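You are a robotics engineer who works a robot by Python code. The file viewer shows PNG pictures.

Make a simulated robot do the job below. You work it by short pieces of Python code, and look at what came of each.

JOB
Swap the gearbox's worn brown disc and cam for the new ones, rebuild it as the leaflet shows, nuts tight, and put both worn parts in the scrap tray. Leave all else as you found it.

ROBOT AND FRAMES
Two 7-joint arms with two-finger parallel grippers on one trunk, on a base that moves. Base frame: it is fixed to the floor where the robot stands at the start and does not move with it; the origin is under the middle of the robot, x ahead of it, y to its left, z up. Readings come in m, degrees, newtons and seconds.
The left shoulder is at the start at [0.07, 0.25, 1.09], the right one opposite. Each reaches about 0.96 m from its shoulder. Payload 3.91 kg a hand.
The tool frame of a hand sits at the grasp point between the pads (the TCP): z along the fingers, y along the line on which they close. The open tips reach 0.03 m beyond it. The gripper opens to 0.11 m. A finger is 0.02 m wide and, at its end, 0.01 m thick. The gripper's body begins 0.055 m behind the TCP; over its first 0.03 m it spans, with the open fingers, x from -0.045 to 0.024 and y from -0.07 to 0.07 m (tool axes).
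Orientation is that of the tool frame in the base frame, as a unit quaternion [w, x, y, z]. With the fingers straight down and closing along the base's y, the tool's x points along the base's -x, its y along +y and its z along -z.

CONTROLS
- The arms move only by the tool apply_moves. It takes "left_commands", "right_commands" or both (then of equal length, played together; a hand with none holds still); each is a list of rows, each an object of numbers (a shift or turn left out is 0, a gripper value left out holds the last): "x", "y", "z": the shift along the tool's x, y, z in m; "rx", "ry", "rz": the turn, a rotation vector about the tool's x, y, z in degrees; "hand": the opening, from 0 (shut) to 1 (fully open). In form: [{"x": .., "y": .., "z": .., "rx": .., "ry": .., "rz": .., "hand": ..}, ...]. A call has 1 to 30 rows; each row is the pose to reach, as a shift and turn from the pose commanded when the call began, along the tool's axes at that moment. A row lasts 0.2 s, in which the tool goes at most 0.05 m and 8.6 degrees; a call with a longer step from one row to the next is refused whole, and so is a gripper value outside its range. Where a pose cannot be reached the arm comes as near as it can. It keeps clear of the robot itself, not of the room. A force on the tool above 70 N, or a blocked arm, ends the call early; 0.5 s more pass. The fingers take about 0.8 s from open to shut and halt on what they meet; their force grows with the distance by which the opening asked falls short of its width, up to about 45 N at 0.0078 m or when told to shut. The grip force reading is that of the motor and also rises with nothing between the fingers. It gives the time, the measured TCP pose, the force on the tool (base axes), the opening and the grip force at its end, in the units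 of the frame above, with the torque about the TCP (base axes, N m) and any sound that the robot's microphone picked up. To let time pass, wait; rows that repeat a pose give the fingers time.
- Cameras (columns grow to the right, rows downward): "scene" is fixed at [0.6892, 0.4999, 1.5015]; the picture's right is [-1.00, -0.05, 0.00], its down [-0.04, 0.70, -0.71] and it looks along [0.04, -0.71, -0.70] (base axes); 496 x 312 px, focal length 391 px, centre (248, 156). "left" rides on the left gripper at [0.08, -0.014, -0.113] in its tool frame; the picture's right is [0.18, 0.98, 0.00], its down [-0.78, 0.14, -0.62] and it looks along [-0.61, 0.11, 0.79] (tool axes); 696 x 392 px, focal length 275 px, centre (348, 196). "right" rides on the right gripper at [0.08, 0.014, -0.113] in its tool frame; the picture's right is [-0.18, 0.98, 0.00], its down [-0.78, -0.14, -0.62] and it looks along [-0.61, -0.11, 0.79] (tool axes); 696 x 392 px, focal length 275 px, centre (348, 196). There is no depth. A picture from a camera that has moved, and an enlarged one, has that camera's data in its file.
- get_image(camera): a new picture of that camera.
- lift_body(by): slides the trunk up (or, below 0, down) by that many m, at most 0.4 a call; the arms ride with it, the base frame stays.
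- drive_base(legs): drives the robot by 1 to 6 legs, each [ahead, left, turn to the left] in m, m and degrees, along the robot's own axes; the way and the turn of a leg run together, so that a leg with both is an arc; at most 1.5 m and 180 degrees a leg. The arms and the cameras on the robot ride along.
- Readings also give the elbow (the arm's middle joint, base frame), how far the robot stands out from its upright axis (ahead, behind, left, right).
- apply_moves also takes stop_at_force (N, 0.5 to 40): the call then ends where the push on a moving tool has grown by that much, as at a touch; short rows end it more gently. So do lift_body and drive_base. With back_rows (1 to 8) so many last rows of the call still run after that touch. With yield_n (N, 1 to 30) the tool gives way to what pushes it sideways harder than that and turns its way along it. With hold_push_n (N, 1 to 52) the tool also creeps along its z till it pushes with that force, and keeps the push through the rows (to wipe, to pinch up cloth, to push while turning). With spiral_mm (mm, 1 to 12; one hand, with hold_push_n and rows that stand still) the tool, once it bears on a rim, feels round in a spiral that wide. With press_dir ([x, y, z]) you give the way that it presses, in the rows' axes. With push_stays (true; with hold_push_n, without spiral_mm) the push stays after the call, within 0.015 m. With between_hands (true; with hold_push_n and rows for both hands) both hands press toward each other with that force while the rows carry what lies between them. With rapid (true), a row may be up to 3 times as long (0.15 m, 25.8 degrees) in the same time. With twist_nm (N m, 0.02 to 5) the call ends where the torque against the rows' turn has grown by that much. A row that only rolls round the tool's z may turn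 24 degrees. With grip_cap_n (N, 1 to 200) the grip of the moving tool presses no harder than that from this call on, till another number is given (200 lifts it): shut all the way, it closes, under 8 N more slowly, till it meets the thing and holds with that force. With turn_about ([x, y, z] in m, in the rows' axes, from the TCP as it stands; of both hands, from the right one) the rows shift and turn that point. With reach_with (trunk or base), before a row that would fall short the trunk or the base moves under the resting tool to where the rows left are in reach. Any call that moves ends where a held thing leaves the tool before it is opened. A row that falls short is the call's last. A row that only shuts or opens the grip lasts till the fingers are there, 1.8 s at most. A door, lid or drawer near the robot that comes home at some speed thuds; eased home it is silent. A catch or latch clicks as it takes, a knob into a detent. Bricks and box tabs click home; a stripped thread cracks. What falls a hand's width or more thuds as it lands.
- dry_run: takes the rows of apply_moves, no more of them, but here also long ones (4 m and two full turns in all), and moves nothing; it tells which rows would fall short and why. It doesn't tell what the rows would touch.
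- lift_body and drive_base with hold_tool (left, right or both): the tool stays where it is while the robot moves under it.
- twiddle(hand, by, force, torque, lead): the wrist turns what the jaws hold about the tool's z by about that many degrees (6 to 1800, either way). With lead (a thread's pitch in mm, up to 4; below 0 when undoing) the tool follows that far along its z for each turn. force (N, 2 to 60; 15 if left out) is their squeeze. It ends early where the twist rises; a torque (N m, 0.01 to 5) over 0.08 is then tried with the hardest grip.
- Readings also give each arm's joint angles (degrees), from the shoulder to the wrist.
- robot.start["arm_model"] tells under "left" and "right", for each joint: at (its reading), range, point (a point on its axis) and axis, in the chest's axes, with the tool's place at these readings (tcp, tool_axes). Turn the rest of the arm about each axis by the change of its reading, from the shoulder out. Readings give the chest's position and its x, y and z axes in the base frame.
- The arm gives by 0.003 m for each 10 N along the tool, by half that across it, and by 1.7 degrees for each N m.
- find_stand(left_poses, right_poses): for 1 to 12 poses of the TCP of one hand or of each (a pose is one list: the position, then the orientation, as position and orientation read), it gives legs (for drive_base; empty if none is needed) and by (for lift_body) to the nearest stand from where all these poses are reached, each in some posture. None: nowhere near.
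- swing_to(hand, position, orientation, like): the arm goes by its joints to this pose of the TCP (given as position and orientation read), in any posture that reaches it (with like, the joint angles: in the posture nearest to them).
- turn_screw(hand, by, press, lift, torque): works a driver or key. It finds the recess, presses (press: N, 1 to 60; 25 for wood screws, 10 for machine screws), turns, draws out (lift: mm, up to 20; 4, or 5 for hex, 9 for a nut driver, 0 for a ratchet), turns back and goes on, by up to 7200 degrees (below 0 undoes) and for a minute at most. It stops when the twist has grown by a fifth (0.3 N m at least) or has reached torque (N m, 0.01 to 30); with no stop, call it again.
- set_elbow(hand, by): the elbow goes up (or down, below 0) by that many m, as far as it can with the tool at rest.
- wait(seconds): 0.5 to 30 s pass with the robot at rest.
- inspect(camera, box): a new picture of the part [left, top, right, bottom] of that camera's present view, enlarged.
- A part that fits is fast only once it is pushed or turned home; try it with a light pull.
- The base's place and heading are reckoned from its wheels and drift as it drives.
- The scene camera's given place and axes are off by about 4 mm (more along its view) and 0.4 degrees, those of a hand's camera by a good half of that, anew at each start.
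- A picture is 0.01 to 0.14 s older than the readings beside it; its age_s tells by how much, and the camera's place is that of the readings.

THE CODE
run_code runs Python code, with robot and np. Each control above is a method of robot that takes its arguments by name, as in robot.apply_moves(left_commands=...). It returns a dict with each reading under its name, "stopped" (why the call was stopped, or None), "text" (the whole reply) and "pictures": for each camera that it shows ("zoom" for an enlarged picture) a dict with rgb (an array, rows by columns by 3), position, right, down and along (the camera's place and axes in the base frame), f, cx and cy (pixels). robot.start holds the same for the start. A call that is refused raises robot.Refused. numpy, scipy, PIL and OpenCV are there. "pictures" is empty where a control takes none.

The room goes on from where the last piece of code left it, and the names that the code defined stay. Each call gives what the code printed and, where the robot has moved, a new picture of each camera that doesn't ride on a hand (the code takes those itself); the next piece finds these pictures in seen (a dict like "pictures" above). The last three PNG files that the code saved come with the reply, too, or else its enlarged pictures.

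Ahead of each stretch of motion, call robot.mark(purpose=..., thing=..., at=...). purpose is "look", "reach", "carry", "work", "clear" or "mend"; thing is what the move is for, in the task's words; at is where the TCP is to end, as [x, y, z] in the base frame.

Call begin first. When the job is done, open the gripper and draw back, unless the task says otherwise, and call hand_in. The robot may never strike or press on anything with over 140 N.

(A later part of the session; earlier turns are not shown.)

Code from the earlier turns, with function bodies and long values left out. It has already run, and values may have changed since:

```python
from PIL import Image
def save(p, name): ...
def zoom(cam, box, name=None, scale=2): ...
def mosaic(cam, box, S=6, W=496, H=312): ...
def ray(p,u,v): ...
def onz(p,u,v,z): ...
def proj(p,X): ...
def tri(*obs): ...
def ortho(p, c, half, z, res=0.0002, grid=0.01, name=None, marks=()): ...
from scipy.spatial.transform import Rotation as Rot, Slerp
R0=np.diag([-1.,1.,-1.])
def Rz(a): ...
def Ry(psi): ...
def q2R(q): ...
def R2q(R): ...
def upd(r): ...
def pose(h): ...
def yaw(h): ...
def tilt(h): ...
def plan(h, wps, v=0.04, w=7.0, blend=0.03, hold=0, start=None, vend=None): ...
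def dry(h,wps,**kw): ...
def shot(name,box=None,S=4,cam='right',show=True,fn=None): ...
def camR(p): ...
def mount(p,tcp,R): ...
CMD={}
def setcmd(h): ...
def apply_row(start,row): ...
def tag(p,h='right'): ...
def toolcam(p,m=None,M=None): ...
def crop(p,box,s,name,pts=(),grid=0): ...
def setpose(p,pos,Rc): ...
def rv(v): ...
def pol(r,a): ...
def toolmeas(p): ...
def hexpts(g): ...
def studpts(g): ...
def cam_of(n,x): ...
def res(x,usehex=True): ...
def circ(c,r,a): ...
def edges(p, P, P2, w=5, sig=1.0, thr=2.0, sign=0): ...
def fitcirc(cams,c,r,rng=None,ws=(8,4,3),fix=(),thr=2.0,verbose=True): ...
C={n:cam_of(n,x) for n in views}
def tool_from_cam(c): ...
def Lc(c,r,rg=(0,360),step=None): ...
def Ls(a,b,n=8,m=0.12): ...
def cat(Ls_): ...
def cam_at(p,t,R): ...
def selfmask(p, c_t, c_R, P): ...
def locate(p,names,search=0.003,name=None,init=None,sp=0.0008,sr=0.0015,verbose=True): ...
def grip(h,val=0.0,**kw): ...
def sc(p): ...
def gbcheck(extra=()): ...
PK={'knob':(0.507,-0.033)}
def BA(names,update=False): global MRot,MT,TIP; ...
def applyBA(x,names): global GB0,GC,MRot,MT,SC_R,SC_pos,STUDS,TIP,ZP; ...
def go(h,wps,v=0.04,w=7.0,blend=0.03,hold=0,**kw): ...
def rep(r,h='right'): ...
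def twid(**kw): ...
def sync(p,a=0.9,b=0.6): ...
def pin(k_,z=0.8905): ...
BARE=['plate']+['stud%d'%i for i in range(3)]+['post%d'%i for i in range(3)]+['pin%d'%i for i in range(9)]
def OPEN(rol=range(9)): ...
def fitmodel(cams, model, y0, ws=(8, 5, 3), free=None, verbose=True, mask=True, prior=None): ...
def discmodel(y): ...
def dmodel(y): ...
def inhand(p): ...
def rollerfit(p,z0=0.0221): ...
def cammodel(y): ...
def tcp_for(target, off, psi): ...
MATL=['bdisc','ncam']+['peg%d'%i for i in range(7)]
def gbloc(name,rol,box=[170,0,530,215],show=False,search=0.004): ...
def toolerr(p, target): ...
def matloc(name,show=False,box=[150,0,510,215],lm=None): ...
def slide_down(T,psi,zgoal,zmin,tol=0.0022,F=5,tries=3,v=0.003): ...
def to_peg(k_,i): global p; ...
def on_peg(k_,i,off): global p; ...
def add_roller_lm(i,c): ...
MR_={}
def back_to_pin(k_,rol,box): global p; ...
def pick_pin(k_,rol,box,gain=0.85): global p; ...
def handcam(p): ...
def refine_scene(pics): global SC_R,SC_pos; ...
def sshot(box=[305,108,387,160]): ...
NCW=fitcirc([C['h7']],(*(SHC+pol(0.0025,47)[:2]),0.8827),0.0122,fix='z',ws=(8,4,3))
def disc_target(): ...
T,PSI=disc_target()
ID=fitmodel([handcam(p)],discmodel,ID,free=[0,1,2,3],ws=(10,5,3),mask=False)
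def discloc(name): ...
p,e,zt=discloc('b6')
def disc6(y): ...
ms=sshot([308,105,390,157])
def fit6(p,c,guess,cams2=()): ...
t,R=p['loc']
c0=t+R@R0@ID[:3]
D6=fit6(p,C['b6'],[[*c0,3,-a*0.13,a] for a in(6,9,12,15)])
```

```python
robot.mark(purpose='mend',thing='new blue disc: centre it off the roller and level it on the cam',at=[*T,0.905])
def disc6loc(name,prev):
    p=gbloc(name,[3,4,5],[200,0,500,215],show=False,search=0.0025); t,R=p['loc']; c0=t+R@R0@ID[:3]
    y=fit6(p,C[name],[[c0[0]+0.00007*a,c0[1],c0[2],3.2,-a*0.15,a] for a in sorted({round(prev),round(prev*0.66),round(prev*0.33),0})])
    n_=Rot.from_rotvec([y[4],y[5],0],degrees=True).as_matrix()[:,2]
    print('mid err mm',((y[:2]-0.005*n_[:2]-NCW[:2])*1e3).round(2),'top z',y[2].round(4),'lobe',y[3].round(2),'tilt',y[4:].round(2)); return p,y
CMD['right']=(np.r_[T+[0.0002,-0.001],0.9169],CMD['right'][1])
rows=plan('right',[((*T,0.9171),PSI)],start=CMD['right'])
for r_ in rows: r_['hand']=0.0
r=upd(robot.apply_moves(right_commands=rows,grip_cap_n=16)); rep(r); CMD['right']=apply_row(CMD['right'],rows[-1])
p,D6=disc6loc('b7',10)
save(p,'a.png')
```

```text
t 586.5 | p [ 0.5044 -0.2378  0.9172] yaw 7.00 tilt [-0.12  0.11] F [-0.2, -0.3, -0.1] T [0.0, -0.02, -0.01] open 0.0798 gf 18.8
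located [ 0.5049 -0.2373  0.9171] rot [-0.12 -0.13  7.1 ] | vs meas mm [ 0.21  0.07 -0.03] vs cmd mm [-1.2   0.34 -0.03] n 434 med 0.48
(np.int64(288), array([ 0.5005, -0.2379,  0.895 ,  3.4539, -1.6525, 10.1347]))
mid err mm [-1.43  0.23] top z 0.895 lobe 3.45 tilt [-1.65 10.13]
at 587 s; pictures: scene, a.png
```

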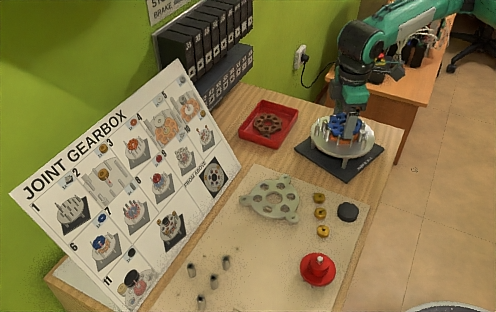

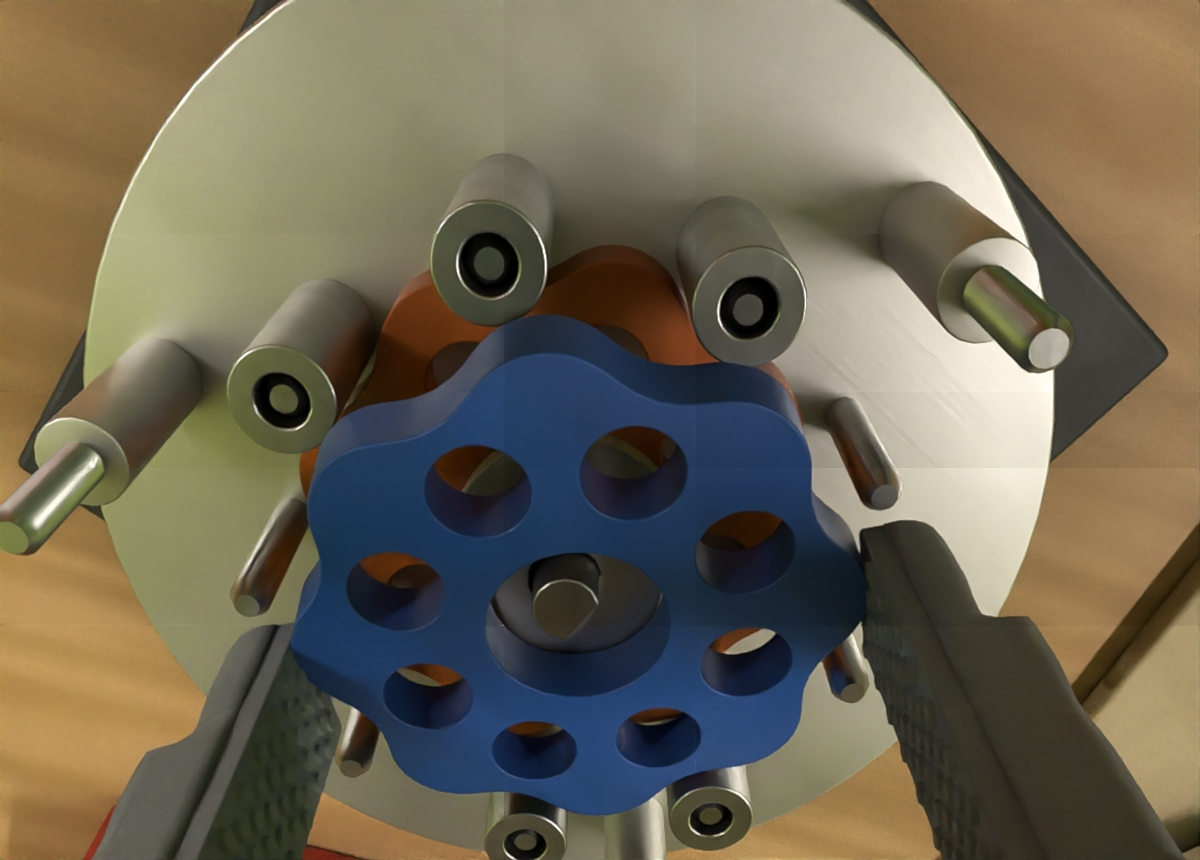

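```python
T=T+[0.0002,0.0004]
r=go('right',[((*T,0.9131),PSI)],v=0.001,stop_at_force=6)
p,D6=disc6loc('b8',10)
save(p,'a.png')
```

```text
t 588.6 | p [ 0.5042 -0.2375  0.9174] yaw 7.00 tilt [-0.12  0.11] F [0.0, 0.1, 0.6] T [0.01, -0.04, 0.01] open 0.0798 gf 19.4
    stopped in row 7 (right hand): the force on the tool changed by as much as was asked; the commanded pose now lies on the row's line, as far along as the tool got
    meas-cmd mm [-2.1 -0.2  4.3] deg [-0.11 -0.12 -0.03]
    (cmd z reset)
located [ 0.5048 -0.2371  0.9172] rot [-0.1  -0.13  7.08] | vs meas mm [ 0.35  0.03 -0.06] vs cmd mm [-1.43  0.2  -0.19] n 452 med 0.49
(np.int64(290), array([ 0.5005, -0.2376,  0.8952,  3.4792, -1.7362, 10.9891]))
mid err mm [-1.46  0.51] top z 0.8952 lobe 3.48 tilt [-1.74 10.99]
at 589 s; pictures: scene, a.png
```

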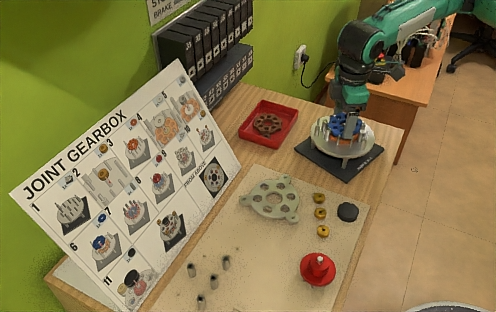

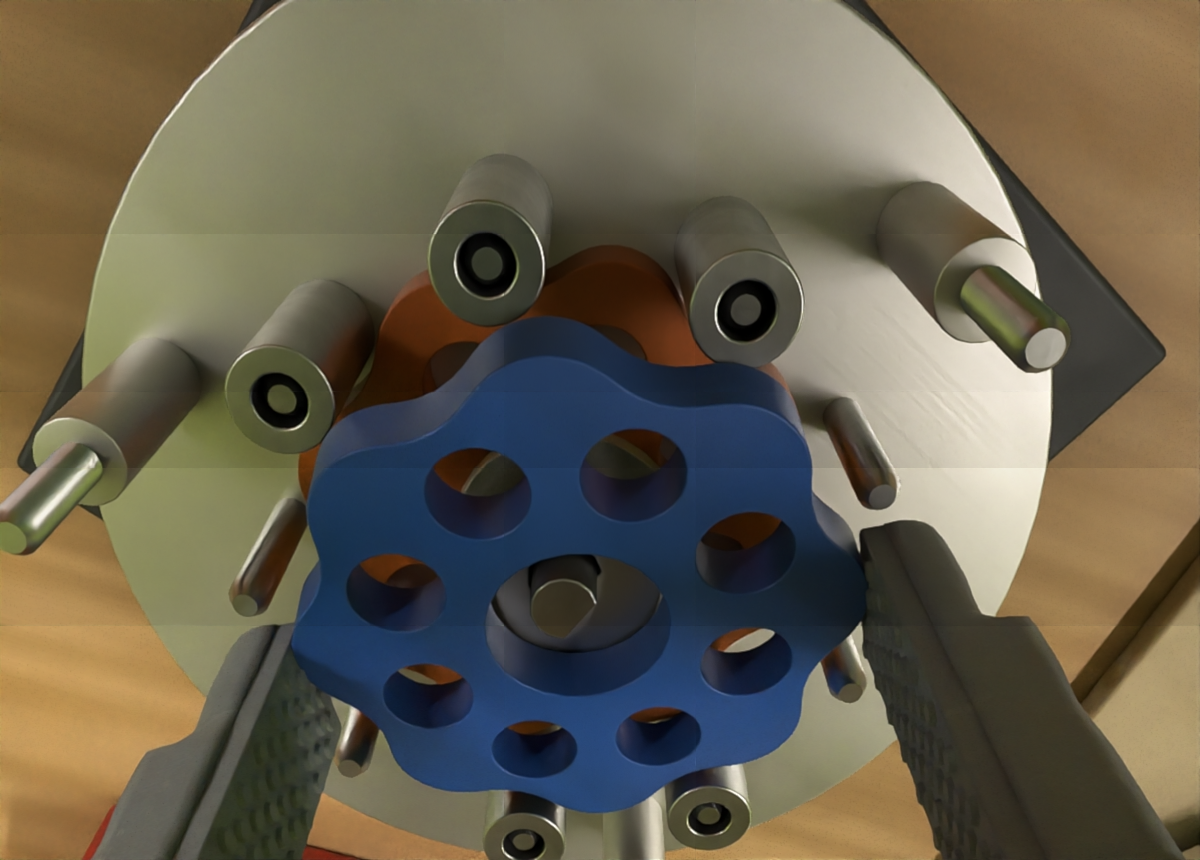

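```python
T=T+[0.0011,0.0]
r=go('right',[((*T,0.9176),PSI)],v=0.001)
p,D6=disc6loc('b9',11)
save(p,'a.png')
```

```text
t 589.3 | p [ 0.506  -0.2367  0.9177] yaw 7.00 tilt [-0.12  0.11] F [0.9, 0.2, 0.0] T [0.0, -0.02, -0.01] open 0.0798 gf 18.8
    meas-cmd mm [-1.4  0.6  0.1] deg [-0.11 -0.12 -0.03]
located [ 0.5051 -0.2366  0.9179] rot [-0.09 -0.11  7.08] | vs meas mm [-1.9   0.04 -0.74] vs cmd mm [-2.27  0.65  0.26] n 436 med 0.49
(np.int64(288), array([ 0.5008, -0.2371,  0.8958,  3.4668, -1.7339, 10.9947]))
mid err mm [-1.21  0.96] top z 0.8958 lobe 3.47 tilt [-1.73 10.99]
at 589 s; pictures: scene, a.png
```

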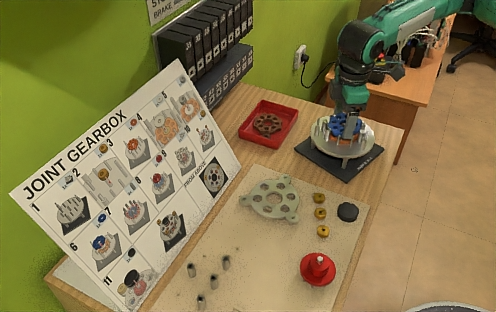

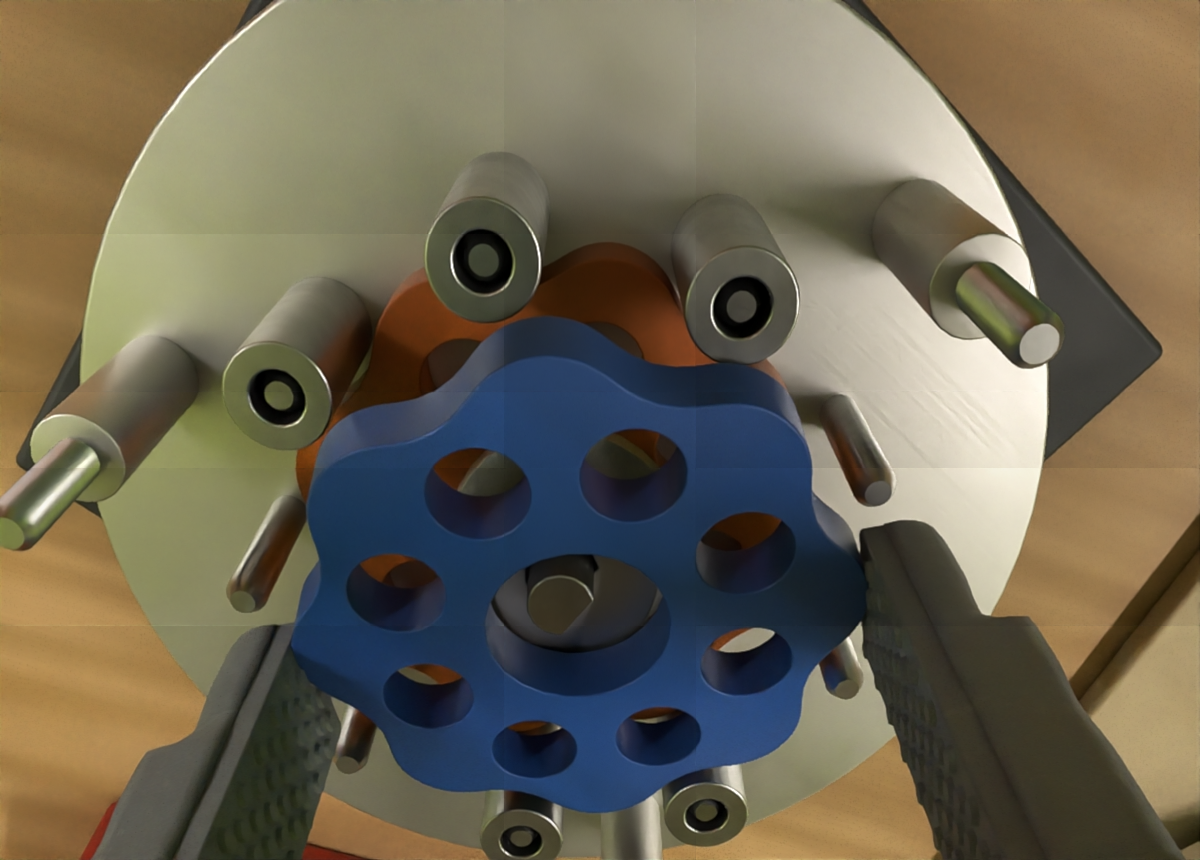

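```python
def nudge(dx,dy,dz=0,**kw):
    t,R=CMD['right']; return go('right',[(t+np.array([dx,dy,dz])*1e-3,R)],**kw)
nudge(1.3,-0.3,0)
p,D6=disc6loc('b10',11)
save(p,'a.png')
```

```text
t 589.8 | p [ 0.5069 -0.2385  0.9188] yaw 7.00 tilt [-0.01  0.11] F [-0.5, -0.3, -0.5] T [-0.02, 0.04, 0.0] open 0.0798 gf 18.8
    meas-cmd mm [-1.8 -0.9  1.2] deg [-0.11 -0.01 -0.03]
located [ 0.5064 -0.2371  0.9183] rot [-0.09 -0.1   7.07] | vs meas mm [-0.9   1.04 -0.49] vs cmd mm [-2.21  0.49  0.67] n 440 med 0.49
(np.int64(288), array([ 0.5021, -0.2376,  0.8962,  3.4533, -1.7478, 11.0186]))
mid err mm [0.13 0.5 ] top z 0.8962 lobe 3.45 tilt [-1.75 11.02]
at 590 s; pictures: scene, a.png
```

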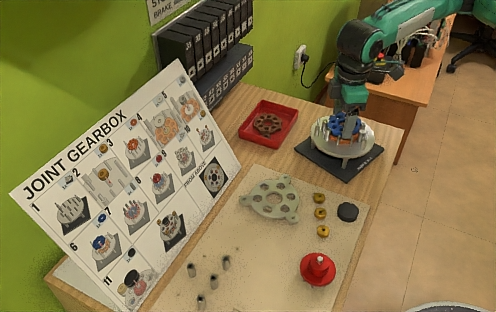

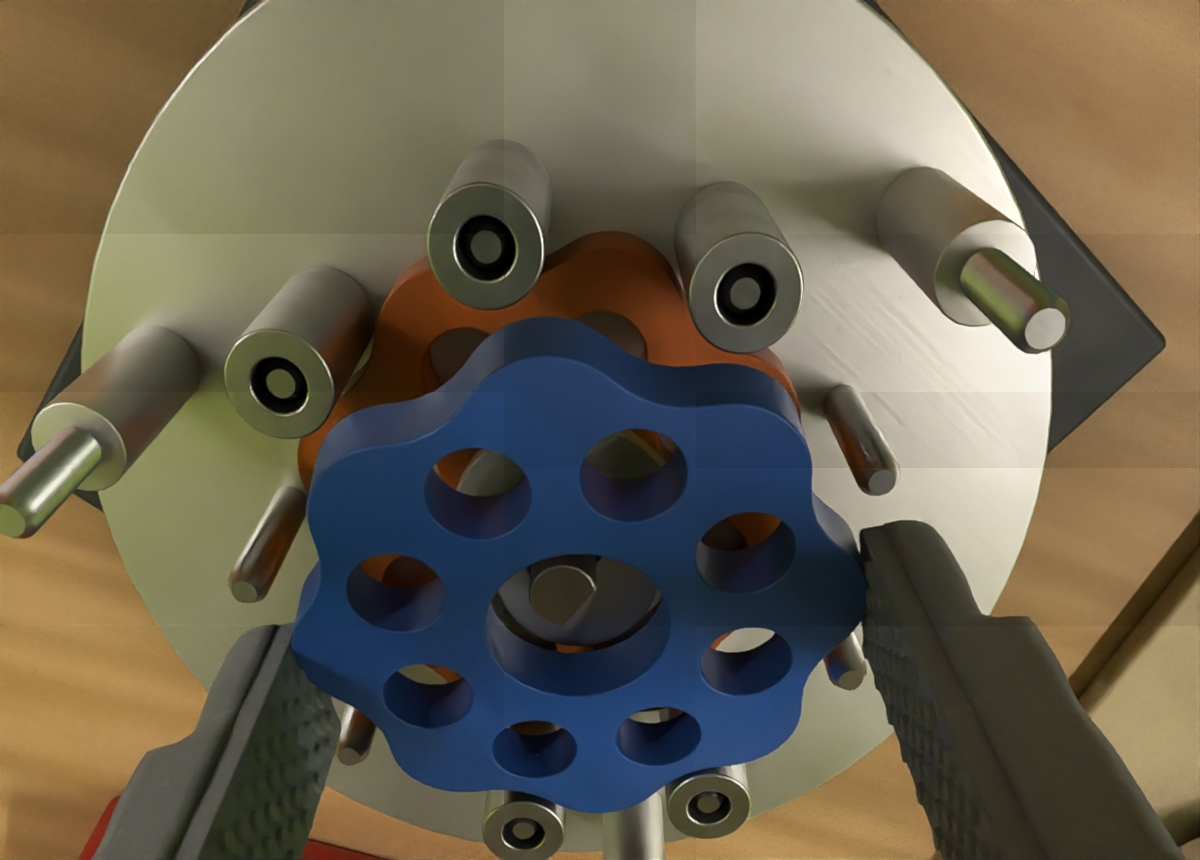

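```python
nudge(0,0,-5,v=0.001,stop_at_force=8)
p,D6=disc6loc('b11',11)
save(p,'a.png')
```

```text
t 591.6 | p [ 0.5074 -0.2377  0.9121] yaw 7.11 tilt [-0.01  0.11] F [-2.4, 0.2, 0.4] T [-0.03, 0.03, 0.04] open 0.0798 gf 18.5
    meas-cmd mm [-1.3 -0.1 -0.5] deg [-0.11 -0.01  0.09]
located [ 0.5073 -0.237   0.9129] rot [-0.09 -0.07  7.13] | vs meas mm [-0.03  0.35 -0.33] vs cmd mm [-1.33  0.56  0.3 ] n 415 med 0.49
(np.int64(290), array([ 0.503 , -0.2376,  0.8908,  3.5169, -1.751 , 11.0361]))
mid err mm [1.04 0.55] top z 0.8908 lobe 3.52 tilt [-1.75 11.04]
at 592 s; pictures: scene, a.png
```

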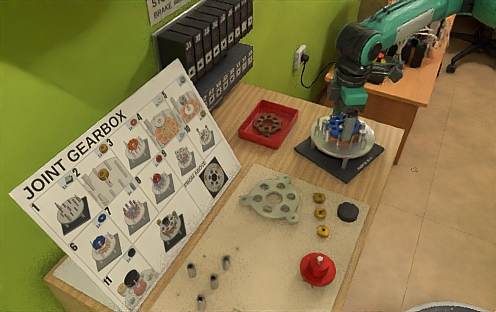

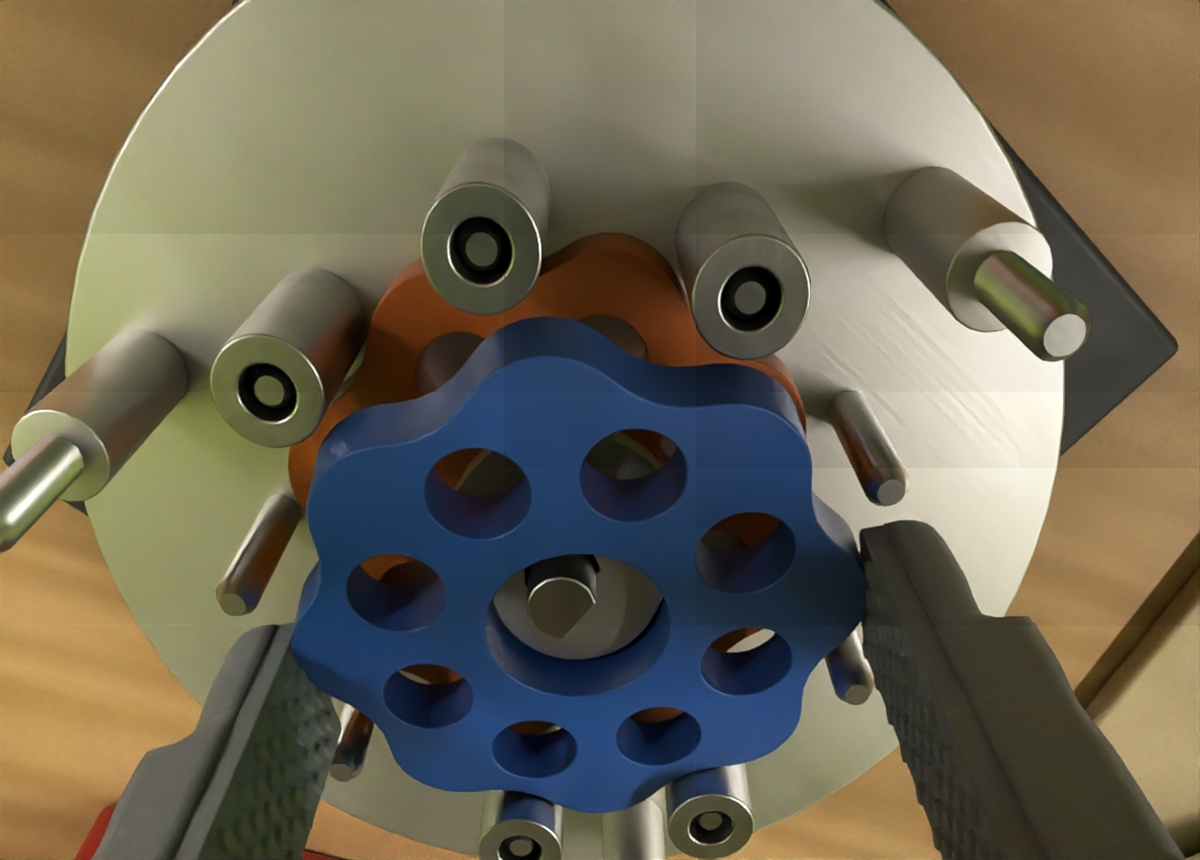

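```python
t,R=CMD['right']
go('right',[(t+[-0.0006,-0.0001,-0.002],R),(t+[-0.0009,-0.0002,-0.011],R)],v=0.0012,stop_at_force=9)
p,D6=disc6loc('b12',9)
save(p,'a.png')
```

```text
t 594.1 | p [ 0.5077 -0.2377  0.9035] yaw 7.00 tilt [-0.24  0.21] F [-1.2, 1.6, 6.6] T [0.06, 0.04, -0.01] open 0.0798 gf 19.7
    meas-cmd mm [-0.1  0.1  1.9] deg [-0.21 -0.24 -0.03]
located [ 0.5068 -0.237   0.9044] rot [-0.1  -0.23  7.08] | vs meas mm [-0.36  0.33  0.07] vs cmd mm [-0.92  0.79  2.82] n 367 med 0.47
(np.int64(279), array([ 0.5018, -0.2376,  0.8827,  3.6079, -0.6069,  1.1978]))
mid err mm [0.66 0.58] top z 0.8827 lobe 3.61 tilt [-0.61  1.2 ]
at 594 s; pictures: scene, a.png
```

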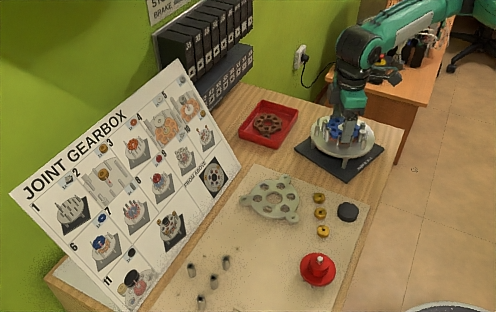

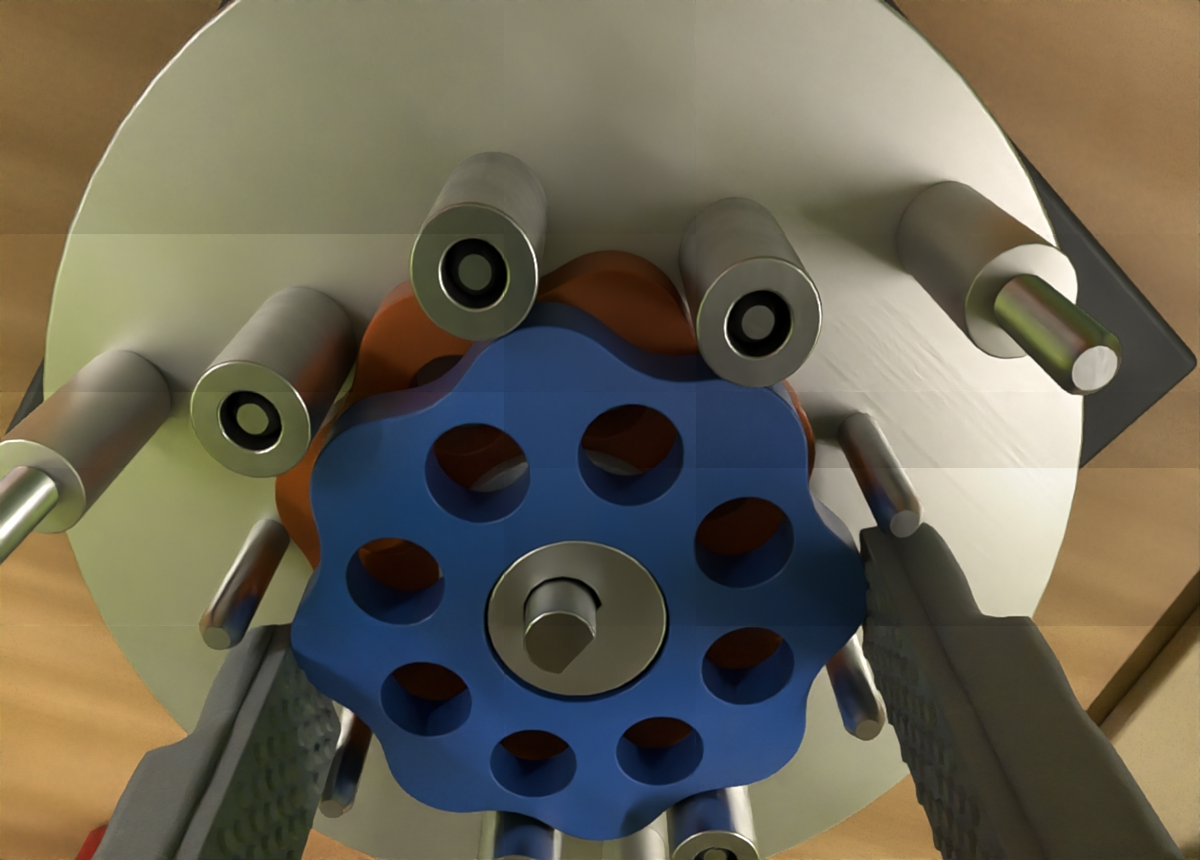

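```python
import inspect as _i
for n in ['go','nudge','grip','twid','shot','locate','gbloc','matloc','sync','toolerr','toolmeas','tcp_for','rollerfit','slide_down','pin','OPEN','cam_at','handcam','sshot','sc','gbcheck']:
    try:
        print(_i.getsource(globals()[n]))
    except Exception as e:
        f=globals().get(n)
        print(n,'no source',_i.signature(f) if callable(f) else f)
print(CMD['right'])
print(MATL)
print(MR_)
print(PK)
```

```text
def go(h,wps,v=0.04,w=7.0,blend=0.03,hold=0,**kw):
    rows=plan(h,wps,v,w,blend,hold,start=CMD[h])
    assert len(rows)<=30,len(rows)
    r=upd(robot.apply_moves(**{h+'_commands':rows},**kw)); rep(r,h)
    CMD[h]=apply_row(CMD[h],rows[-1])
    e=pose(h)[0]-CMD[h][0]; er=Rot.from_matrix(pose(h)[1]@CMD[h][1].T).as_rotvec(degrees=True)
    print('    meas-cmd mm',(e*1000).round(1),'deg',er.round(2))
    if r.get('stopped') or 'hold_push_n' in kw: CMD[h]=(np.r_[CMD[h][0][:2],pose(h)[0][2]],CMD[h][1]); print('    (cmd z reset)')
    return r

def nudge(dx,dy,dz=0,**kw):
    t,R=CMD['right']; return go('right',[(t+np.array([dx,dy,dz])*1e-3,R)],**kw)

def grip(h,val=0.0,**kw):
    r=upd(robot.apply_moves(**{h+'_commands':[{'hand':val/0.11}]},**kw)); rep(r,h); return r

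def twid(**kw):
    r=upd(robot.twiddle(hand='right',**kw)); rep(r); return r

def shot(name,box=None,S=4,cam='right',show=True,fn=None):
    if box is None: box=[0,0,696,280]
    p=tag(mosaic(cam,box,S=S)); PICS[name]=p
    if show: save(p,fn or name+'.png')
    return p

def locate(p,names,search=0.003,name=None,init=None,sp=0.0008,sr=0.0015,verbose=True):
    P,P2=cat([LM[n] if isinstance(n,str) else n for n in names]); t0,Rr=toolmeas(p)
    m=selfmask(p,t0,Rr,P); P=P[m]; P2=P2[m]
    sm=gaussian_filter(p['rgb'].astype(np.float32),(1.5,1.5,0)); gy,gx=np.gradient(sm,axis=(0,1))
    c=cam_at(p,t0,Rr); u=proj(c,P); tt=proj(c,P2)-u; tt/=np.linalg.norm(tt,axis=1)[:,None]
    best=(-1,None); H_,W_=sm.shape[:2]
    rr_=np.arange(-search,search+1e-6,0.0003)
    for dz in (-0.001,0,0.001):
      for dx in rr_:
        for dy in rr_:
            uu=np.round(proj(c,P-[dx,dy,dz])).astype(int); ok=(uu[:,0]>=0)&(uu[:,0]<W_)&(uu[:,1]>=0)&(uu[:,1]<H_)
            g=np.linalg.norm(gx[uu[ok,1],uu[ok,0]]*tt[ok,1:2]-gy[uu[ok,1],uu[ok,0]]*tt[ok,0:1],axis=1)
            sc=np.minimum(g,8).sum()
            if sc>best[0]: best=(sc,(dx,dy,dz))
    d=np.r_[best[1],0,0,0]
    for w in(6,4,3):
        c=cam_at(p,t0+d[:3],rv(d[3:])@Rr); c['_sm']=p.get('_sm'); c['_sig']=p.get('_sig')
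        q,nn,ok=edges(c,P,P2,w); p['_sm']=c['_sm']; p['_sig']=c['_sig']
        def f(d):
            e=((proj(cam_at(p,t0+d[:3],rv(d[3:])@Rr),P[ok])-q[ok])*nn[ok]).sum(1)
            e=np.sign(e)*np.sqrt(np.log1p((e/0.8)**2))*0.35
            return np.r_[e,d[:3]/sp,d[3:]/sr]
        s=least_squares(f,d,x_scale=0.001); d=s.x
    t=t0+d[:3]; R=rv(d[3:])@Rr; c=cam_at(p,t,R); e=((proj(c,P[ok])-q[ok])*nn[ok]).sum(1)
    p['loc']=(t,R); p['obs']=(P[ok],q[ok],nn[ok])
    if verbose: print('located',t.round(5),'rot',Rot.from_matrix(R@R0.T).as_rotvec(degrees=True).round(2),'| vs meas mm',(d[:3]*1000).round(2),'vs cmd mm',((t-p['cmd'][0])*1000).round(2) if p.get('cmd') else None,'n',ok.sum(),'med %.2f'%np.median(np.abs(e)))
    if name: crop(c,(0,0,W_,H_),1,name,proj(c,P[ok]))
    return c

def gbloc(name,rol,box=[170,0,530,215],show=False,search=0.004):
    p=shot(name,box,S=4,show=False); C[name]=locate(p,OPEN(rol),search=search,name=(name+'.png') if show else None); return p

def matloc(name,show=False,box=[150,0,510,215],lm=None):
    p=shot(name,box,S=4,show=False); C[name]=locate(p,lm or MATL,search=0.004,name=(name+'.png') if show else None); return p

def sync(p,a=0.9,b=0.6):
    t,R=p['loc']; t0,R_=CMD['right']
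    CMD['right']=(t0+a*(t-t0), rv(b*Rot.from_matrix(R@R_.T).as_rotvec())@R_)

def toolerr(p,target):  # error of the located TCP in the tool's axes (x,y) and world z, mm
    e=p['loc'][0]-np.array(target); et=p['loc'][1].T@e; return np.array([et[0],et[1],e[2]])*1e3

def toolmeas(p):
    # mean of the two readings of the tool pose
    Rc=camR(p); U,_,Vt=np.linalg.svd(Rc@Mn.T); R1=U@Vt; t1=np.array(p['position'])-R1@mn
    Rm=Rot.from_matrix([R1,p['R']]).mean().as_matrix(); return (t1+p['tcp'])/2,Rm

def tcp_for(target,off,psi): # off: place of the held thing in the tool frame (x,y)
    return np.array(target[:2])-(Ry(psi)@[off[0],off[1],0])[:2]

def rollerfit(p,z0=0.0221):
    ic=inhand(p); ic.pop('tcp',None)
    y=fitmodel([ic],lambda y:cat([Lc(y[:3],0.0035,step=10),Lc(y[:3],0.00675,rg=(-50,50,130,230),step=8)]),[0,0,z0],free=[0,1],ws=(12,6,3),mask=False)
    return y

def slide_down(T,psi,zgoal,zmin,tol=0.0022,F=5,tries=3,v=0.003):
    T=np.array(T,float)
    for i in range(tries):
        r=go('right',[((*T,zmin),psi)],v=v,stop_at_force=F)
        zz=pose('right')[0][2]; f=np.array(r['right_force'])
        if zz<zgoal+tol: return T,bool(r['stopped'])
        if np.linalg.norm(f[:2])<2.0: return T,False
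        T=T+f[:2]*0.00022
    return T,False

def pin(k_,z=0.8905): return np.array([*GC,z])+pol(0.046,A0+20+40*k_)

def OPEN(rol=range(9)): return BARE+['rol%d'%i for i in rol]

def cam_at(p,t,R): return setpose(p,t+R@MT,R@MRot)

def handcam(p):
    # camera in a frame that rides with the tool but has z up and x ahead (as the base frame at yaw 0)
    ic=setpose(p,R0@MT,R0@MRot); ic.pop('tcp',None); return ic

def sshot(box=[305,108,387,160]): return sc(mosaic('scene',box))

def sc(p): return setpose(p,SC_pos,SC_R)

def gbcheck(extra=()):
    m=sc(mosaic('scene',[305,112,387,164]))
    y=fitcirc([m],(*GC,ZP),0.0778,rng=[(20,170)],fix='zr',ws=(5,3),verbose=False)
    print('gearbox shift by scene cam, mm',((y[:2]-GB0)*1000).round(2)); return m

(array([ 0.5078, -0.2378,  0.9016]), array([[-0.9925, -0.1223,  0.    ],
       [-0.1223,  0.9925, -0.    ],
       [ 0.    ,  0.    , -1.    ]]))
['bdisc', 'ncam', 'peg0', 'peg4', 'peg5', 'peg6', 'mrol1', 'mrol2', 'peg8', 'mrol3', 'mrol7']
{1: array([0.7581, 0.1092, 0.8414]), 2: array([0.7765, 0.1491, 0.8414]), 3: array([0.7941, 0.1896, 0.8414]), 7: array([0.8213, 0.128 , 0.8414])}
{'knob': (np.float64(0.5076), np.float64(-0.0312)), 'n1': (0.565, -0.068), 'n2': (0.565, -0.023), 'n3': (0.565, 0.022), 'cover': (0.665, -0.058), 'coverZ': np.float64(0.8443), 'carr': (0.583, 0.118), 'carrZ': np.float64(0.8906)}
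at 594 s; pictures: none, as the robot has not moved
```

```python
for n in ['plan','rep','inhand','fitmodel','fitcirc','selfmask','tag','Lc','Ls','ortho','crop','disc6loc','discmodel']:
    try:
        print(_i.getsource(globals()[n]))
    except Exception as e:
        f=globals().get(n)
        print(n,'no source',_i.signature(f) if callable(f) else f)
print(BARE)
p=robot.get_image('scene')['pictures']['scene']
from PIL import Image
Image.fromarray(p['rgb']).resize((1488,936),Image.LANCZOS).save('scene.png')
p=shot('d_seated',[120,0,580,260],S=3)
```

```text
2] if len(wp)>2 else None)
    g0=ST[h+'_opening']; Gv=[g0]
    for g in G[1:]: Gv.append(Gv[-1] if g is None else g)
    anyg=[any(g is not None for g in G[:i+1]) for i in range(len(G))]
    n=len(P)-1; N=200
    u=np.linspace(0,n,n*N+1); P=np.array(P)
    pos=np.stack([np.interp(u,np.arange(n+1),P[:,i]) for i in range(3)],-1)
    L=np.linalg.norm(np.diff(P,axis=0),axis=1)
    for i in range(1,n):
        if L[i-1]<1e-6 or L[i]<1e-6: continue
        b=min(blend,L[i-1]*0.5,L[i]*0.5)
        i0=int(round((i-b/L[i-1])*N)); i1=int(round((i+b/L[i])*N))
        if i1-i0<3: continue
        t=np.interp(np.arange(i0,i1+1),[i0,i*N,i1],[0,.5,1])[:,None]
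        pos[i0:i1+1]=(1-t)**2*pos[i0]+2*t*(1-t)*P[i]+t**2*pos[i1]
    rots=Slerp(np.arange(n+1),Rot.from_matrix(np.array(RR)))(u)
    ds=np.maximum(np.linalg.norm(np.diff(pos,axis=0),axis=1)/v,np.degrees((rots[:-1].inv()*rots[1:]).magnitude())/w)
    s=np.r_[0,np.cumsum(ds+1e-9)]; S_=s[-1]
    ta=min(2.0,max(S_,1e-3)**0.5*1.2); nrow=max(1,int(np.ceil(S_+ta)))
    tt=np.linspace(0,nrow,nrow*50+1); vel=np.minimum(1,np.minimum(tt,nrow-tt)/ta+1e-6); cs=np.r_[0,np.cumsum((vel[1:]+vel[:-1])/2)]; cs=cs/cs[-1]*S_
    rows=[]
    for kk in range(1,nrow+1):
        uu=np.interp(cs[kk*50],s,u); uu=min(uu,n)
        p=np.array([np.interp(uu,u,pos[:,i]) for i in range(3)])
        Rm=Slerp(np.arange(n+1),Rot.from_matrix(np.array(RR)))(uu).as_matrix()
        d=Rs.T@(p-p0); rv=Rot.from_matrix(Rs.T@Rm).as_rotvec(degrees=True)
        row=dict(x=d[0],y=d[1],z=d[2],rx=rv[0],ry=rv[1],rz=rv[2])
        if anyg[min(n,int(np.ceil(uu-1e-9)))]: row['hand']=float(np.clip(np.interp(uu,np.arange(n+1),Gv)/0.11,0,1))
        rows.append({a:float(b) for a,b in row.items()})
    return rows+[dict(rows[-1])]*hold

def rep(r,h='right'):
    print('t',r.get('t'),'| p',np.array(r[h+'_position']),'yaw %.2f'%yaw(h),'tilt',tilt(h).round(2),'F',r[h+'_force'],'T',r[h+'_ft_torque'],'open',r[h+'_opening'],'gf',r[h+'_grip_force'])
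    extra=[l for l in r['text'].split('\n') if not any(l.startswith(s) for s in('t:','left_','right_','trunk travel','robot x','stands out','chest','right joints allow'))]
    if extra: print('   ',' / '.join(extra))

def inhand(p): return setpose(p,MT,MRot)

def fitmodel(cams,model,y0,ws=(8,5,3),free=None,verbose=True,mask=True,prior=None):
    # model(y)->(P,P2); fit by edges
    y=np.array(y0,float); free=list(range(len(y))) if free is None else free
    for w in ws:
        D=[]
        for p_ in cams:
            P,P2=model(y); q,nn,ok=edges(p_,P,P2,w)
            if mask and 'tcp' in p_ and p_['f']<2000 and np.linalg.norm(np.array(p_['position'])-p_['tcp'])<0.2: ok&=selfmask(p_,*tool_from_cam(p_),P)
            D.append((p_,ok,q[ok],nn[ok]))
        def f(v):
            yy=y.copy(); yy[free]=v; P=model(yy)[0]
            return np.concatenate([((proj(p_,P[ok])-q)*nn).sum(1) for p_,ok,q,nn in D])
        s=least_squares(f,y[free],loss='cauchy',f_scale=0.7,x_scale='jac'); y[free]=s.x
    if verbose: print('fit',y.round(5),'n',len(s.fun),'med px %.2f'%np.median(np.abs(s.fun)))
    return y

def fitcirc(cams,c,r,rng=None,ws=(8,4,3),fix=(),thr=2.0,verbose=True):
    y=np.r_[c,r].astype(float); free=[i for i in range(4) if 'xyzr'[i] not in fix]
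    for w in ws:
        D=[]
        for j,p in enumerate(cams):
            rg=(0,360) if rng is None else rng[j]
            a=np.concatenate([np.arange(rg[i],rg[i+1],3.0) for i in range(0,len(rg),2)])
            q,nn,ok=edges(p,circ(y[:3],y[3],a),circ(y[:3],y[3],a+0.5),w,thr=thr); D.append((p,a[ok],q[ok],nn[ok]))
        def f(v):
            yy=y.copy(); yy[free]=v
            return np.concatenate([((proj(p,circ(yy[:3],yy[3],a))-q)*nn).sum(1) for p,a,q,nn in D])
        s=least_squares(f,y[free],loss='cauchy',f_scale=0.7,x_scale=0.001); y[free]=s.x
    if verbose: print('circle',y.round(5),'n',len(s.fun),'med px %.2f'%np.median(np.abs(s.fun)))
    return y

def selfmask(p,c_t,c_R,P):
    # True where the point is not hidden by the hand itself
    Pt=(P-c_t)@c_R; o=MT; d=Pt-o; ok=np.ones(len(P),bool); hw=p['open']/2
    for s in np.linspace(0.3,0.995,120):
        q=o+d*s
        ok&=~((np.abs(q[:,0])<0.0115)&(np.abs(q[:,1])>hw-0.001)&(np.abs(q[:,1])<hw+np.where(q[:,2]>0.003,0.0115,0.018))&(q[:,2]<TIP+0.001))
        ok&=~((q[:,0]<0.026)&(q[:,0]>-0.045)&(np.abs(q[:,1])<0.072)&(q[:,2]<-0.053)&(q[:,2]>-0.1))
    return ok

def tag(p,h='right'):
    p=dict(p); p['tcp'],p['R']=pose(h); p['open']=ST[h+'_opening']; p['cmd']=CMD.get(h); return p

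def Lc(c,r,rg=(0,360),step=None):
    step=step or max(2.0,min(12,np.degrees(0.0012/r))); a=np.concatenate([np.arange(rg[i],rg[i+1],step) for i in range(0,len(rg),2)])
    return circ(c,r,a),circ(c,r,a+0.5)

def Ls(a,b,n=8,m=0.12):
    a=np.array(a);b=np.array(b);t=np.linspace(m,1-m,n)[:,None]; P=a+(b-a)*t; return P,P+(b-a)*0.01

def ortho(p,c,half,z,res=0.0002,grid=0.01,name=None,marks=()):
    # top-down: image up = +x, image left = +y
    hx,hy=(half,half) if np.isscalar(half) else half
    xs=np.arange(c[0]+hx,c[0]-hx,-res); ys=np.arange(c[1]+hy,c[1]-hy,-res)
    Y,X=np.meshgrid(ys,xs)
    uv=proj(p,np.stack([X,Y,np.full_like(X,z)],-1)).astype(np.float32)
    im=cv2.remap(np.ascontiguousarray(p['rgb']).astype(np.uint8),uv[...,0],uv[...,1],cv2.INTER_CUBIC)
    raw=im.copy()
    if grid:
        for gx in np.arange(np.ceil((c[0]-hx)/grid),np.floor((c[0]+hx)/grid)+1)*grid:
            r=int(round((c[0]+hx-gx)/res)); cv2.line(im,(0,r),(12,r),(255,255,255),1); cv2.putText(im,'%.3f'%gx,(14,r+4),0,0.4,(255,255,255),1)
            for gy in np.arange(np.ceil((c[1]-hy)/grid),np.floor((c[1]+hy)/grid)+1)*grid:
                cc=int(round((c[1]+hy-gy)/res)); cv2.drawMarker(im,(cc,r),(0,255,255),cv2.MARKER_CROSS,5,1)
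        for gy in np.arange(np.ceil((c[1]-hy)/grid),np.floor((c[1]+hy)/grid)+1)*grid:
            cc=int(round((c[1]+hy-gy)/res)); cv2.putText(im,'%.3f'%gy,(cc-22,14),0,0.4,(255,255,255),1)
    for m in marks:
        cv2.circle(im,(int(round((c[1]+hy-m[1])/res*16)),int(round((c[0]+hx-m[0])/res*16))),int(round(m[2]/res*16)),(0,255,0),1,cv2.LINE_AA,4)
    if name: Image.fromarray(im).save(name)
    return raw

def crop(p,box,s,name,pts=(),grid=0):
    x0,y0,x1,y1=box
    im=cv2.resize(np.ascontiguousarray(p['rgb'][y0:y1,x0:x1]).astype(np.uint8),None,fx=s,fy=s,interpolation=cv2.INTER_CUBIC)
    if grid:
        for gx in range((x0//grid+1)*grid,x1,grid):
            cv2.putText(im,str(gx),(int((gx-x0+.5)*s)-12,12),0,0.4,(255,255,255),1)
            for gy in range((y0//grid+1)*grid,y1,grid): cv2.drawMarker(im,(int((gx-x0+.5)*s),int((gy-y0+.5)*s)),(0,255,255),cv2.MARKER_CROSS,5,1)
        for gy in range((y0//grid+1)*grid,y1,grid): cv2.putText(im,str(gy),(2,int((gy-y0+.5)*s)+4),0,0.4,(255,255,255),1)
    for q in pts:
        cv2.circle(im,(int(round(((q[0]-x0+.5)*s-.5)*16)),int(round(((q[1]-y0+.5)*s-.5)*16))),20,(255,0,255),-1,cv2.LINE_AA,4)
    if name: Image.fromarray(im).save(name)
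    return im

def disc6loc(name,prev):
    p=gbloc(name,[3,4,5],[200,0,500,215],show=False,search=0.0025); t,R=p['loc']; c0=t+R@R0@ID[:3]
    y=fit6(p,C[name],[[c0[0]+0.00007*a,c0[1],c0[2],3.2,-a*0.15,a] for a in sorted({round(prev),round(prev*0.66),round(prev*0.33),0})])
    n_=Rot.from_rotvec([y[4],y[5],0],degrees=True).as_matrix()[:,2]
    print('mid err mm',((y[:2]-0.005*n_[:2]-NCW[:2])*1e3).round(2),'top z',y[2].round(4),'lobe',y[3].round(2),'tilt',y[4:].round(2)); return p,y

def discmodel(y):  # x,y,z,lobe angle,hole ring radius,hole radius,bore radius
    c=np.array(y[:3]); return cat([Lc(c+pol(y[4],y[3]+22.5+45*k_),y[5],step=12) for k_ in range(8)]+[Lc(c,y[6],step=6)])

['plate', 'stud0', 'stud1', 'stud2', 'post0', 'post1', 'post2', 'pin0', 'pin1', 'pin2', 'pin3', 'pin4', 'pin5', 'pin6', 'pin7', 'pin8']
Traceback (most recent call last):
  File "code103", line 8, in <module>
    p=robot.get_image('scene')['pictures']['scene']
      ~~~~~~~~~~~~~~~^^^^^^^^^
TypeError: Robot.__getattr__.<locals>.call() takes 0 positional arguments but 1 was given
at 594 s; pictures: none, as the robot has not moved
```

```python
p=robot.get_image(camera='scene')['pictures']['scene']
Image.fromarray(p['rgb']).resize((1488,936),Image.LANCZOS).save('scene.png')
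p=shot('d_seated',[120,0,580,260],S=3)
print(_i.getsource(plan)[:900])
```

```text
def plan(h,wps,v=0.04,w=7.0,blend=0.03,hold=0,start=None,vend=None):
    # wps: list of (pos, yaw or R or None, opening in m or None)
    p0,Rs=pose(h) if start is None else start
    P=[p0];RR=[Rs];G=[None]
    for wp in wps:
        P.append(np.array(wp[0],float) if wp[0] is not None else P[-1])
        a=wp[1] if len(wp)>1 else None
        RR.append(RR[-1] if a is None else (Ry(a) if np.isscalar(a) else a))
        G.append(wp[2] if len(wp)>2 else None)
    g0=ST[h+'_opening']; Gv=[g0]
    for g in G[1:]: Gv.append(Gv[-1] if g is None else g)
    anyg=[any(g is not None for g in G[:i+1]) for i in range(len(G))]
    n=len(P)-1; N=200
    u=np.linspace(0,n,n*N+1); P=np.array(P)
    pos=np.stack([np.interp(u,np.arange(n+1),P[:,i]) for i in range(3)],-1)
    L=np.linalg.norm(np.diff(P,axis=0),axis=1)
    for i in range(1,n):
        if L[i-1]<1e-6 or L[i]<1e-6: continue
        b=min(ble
at 594 s; pictures: scene.png, d_seated.png
```

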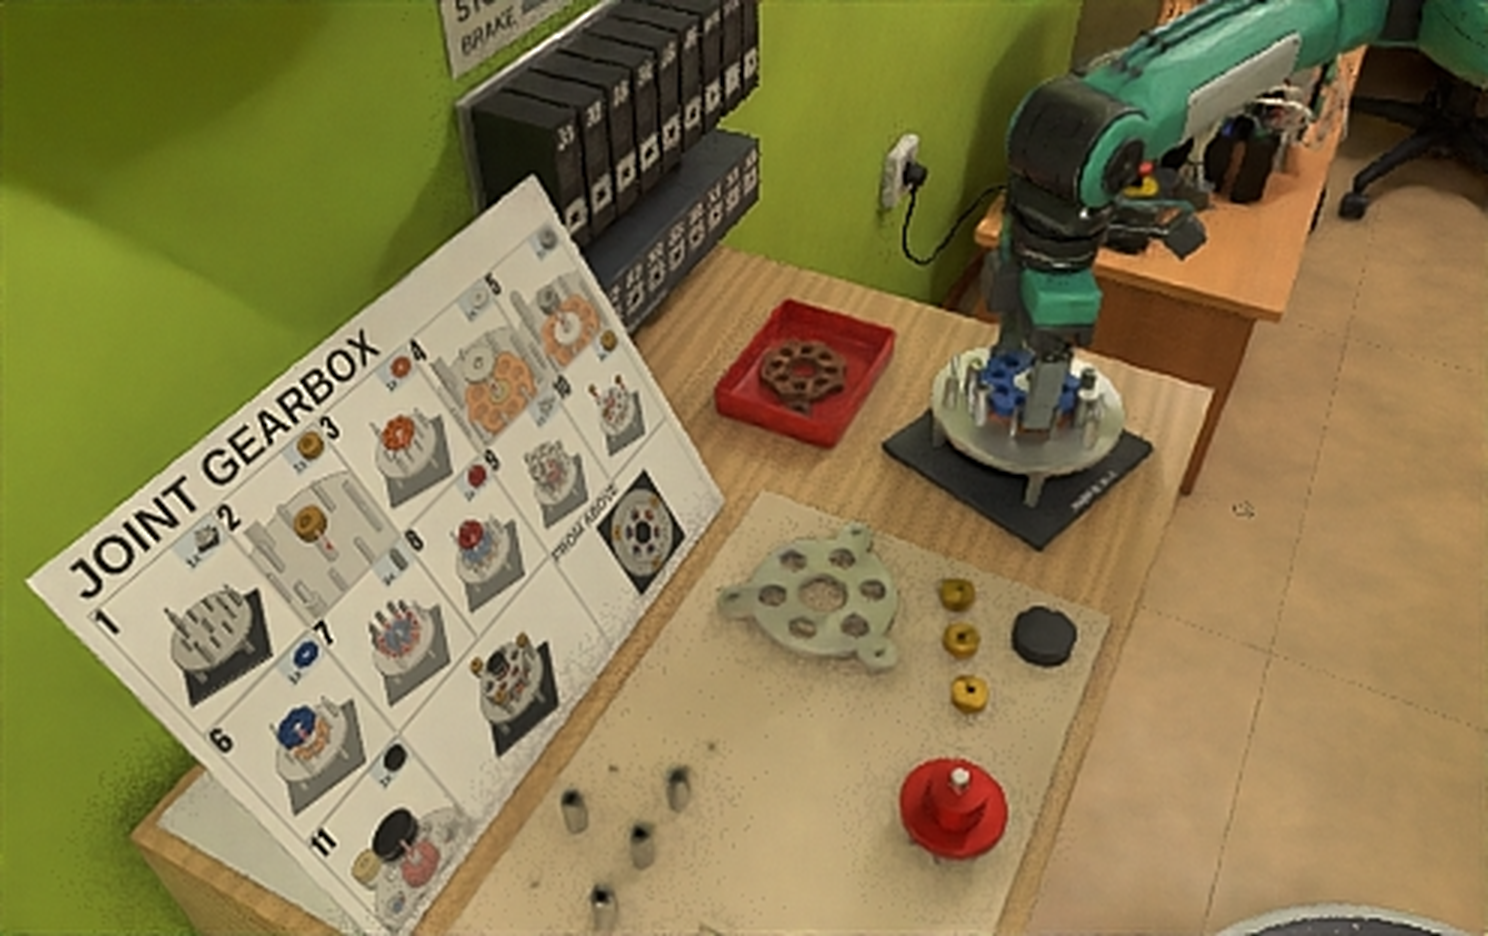

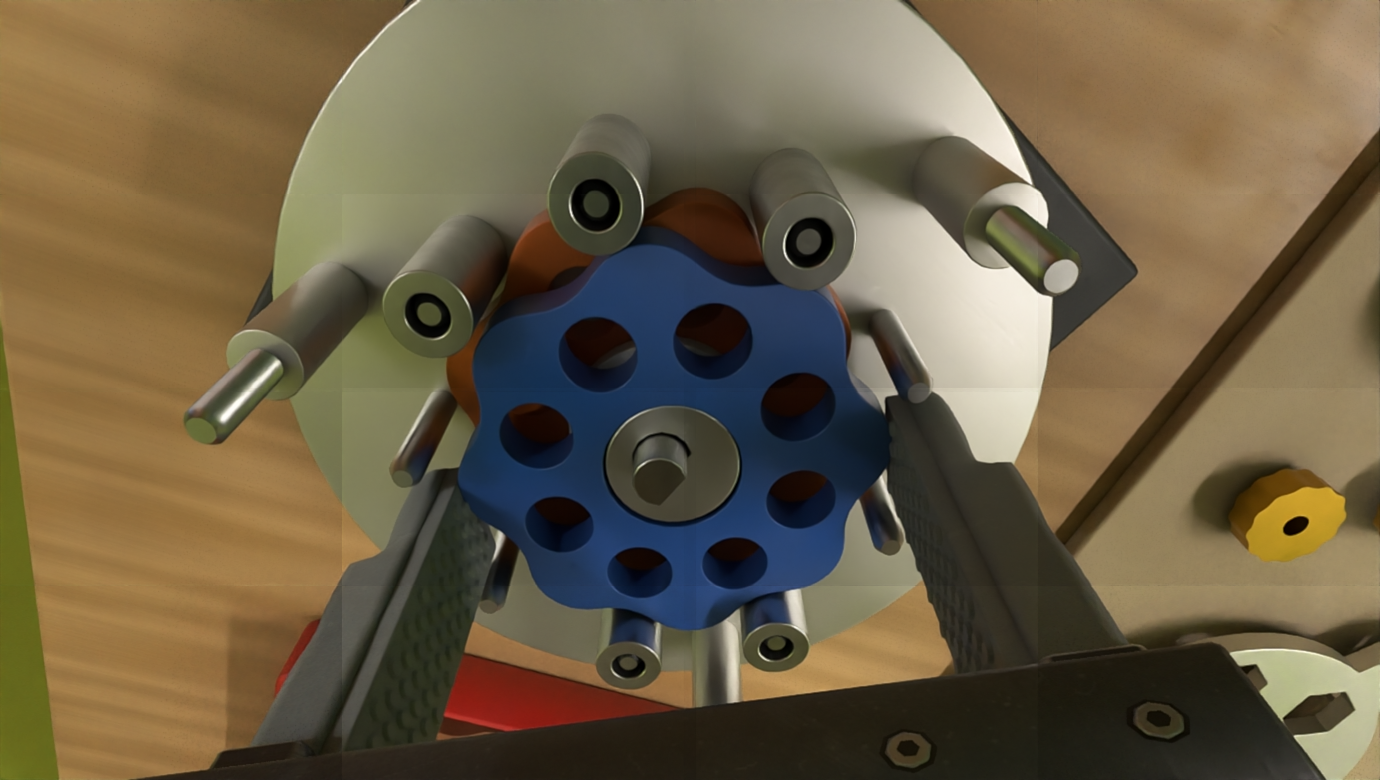

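```python
robot.mark(purpose='clear',thing='new disc',at=[0.507,-0.237,0.97])
t,R=CMD['right']
r=go('right',[(t+np.array([-0.0006,0.0006,0.002]),R,0.089)],hold=2,grip_cap_n=30)
p=gbloc('d_free',[3,4,5],[200,0,500,215],show=False,search=0.0025)
y=fit6(p,C['d_free'],[[0.5018,-0.2376,0.8827,3.6,0,0]])
print(y)
save(p,'d_free.png')
```

```text
t 595.0 | p [ 0.5083 -0.2367  0.9043] yaw 7.00 tilt [-0.24  0.1 ] F [-0.2, 0.2, 0.6] T [-0.01, 0.0, -0.01] open 0.0887 gf 0.1
    meas-cmd mm [1.1 0.5 0.7] deg [-0.1  -0.24 -0.03]
located [ 0.5068 -0.2363  0.9036] rot [-0.06 -0.22  7.09] | vs meas mm [-1.25  0.67 -0.67] vs cmd mm [-0.39  0.81  0.01] n 378 med 0.49
(np.int64(279), array([ 0.5016, -0.2378,  0.8826,  3.5726,  0.0429,  0.1778]))
[ 0.5016 -0.2378  0.8826  3.5726  0.0429  0.1778]
at 595 s; pictures: scene, d_free.png
```

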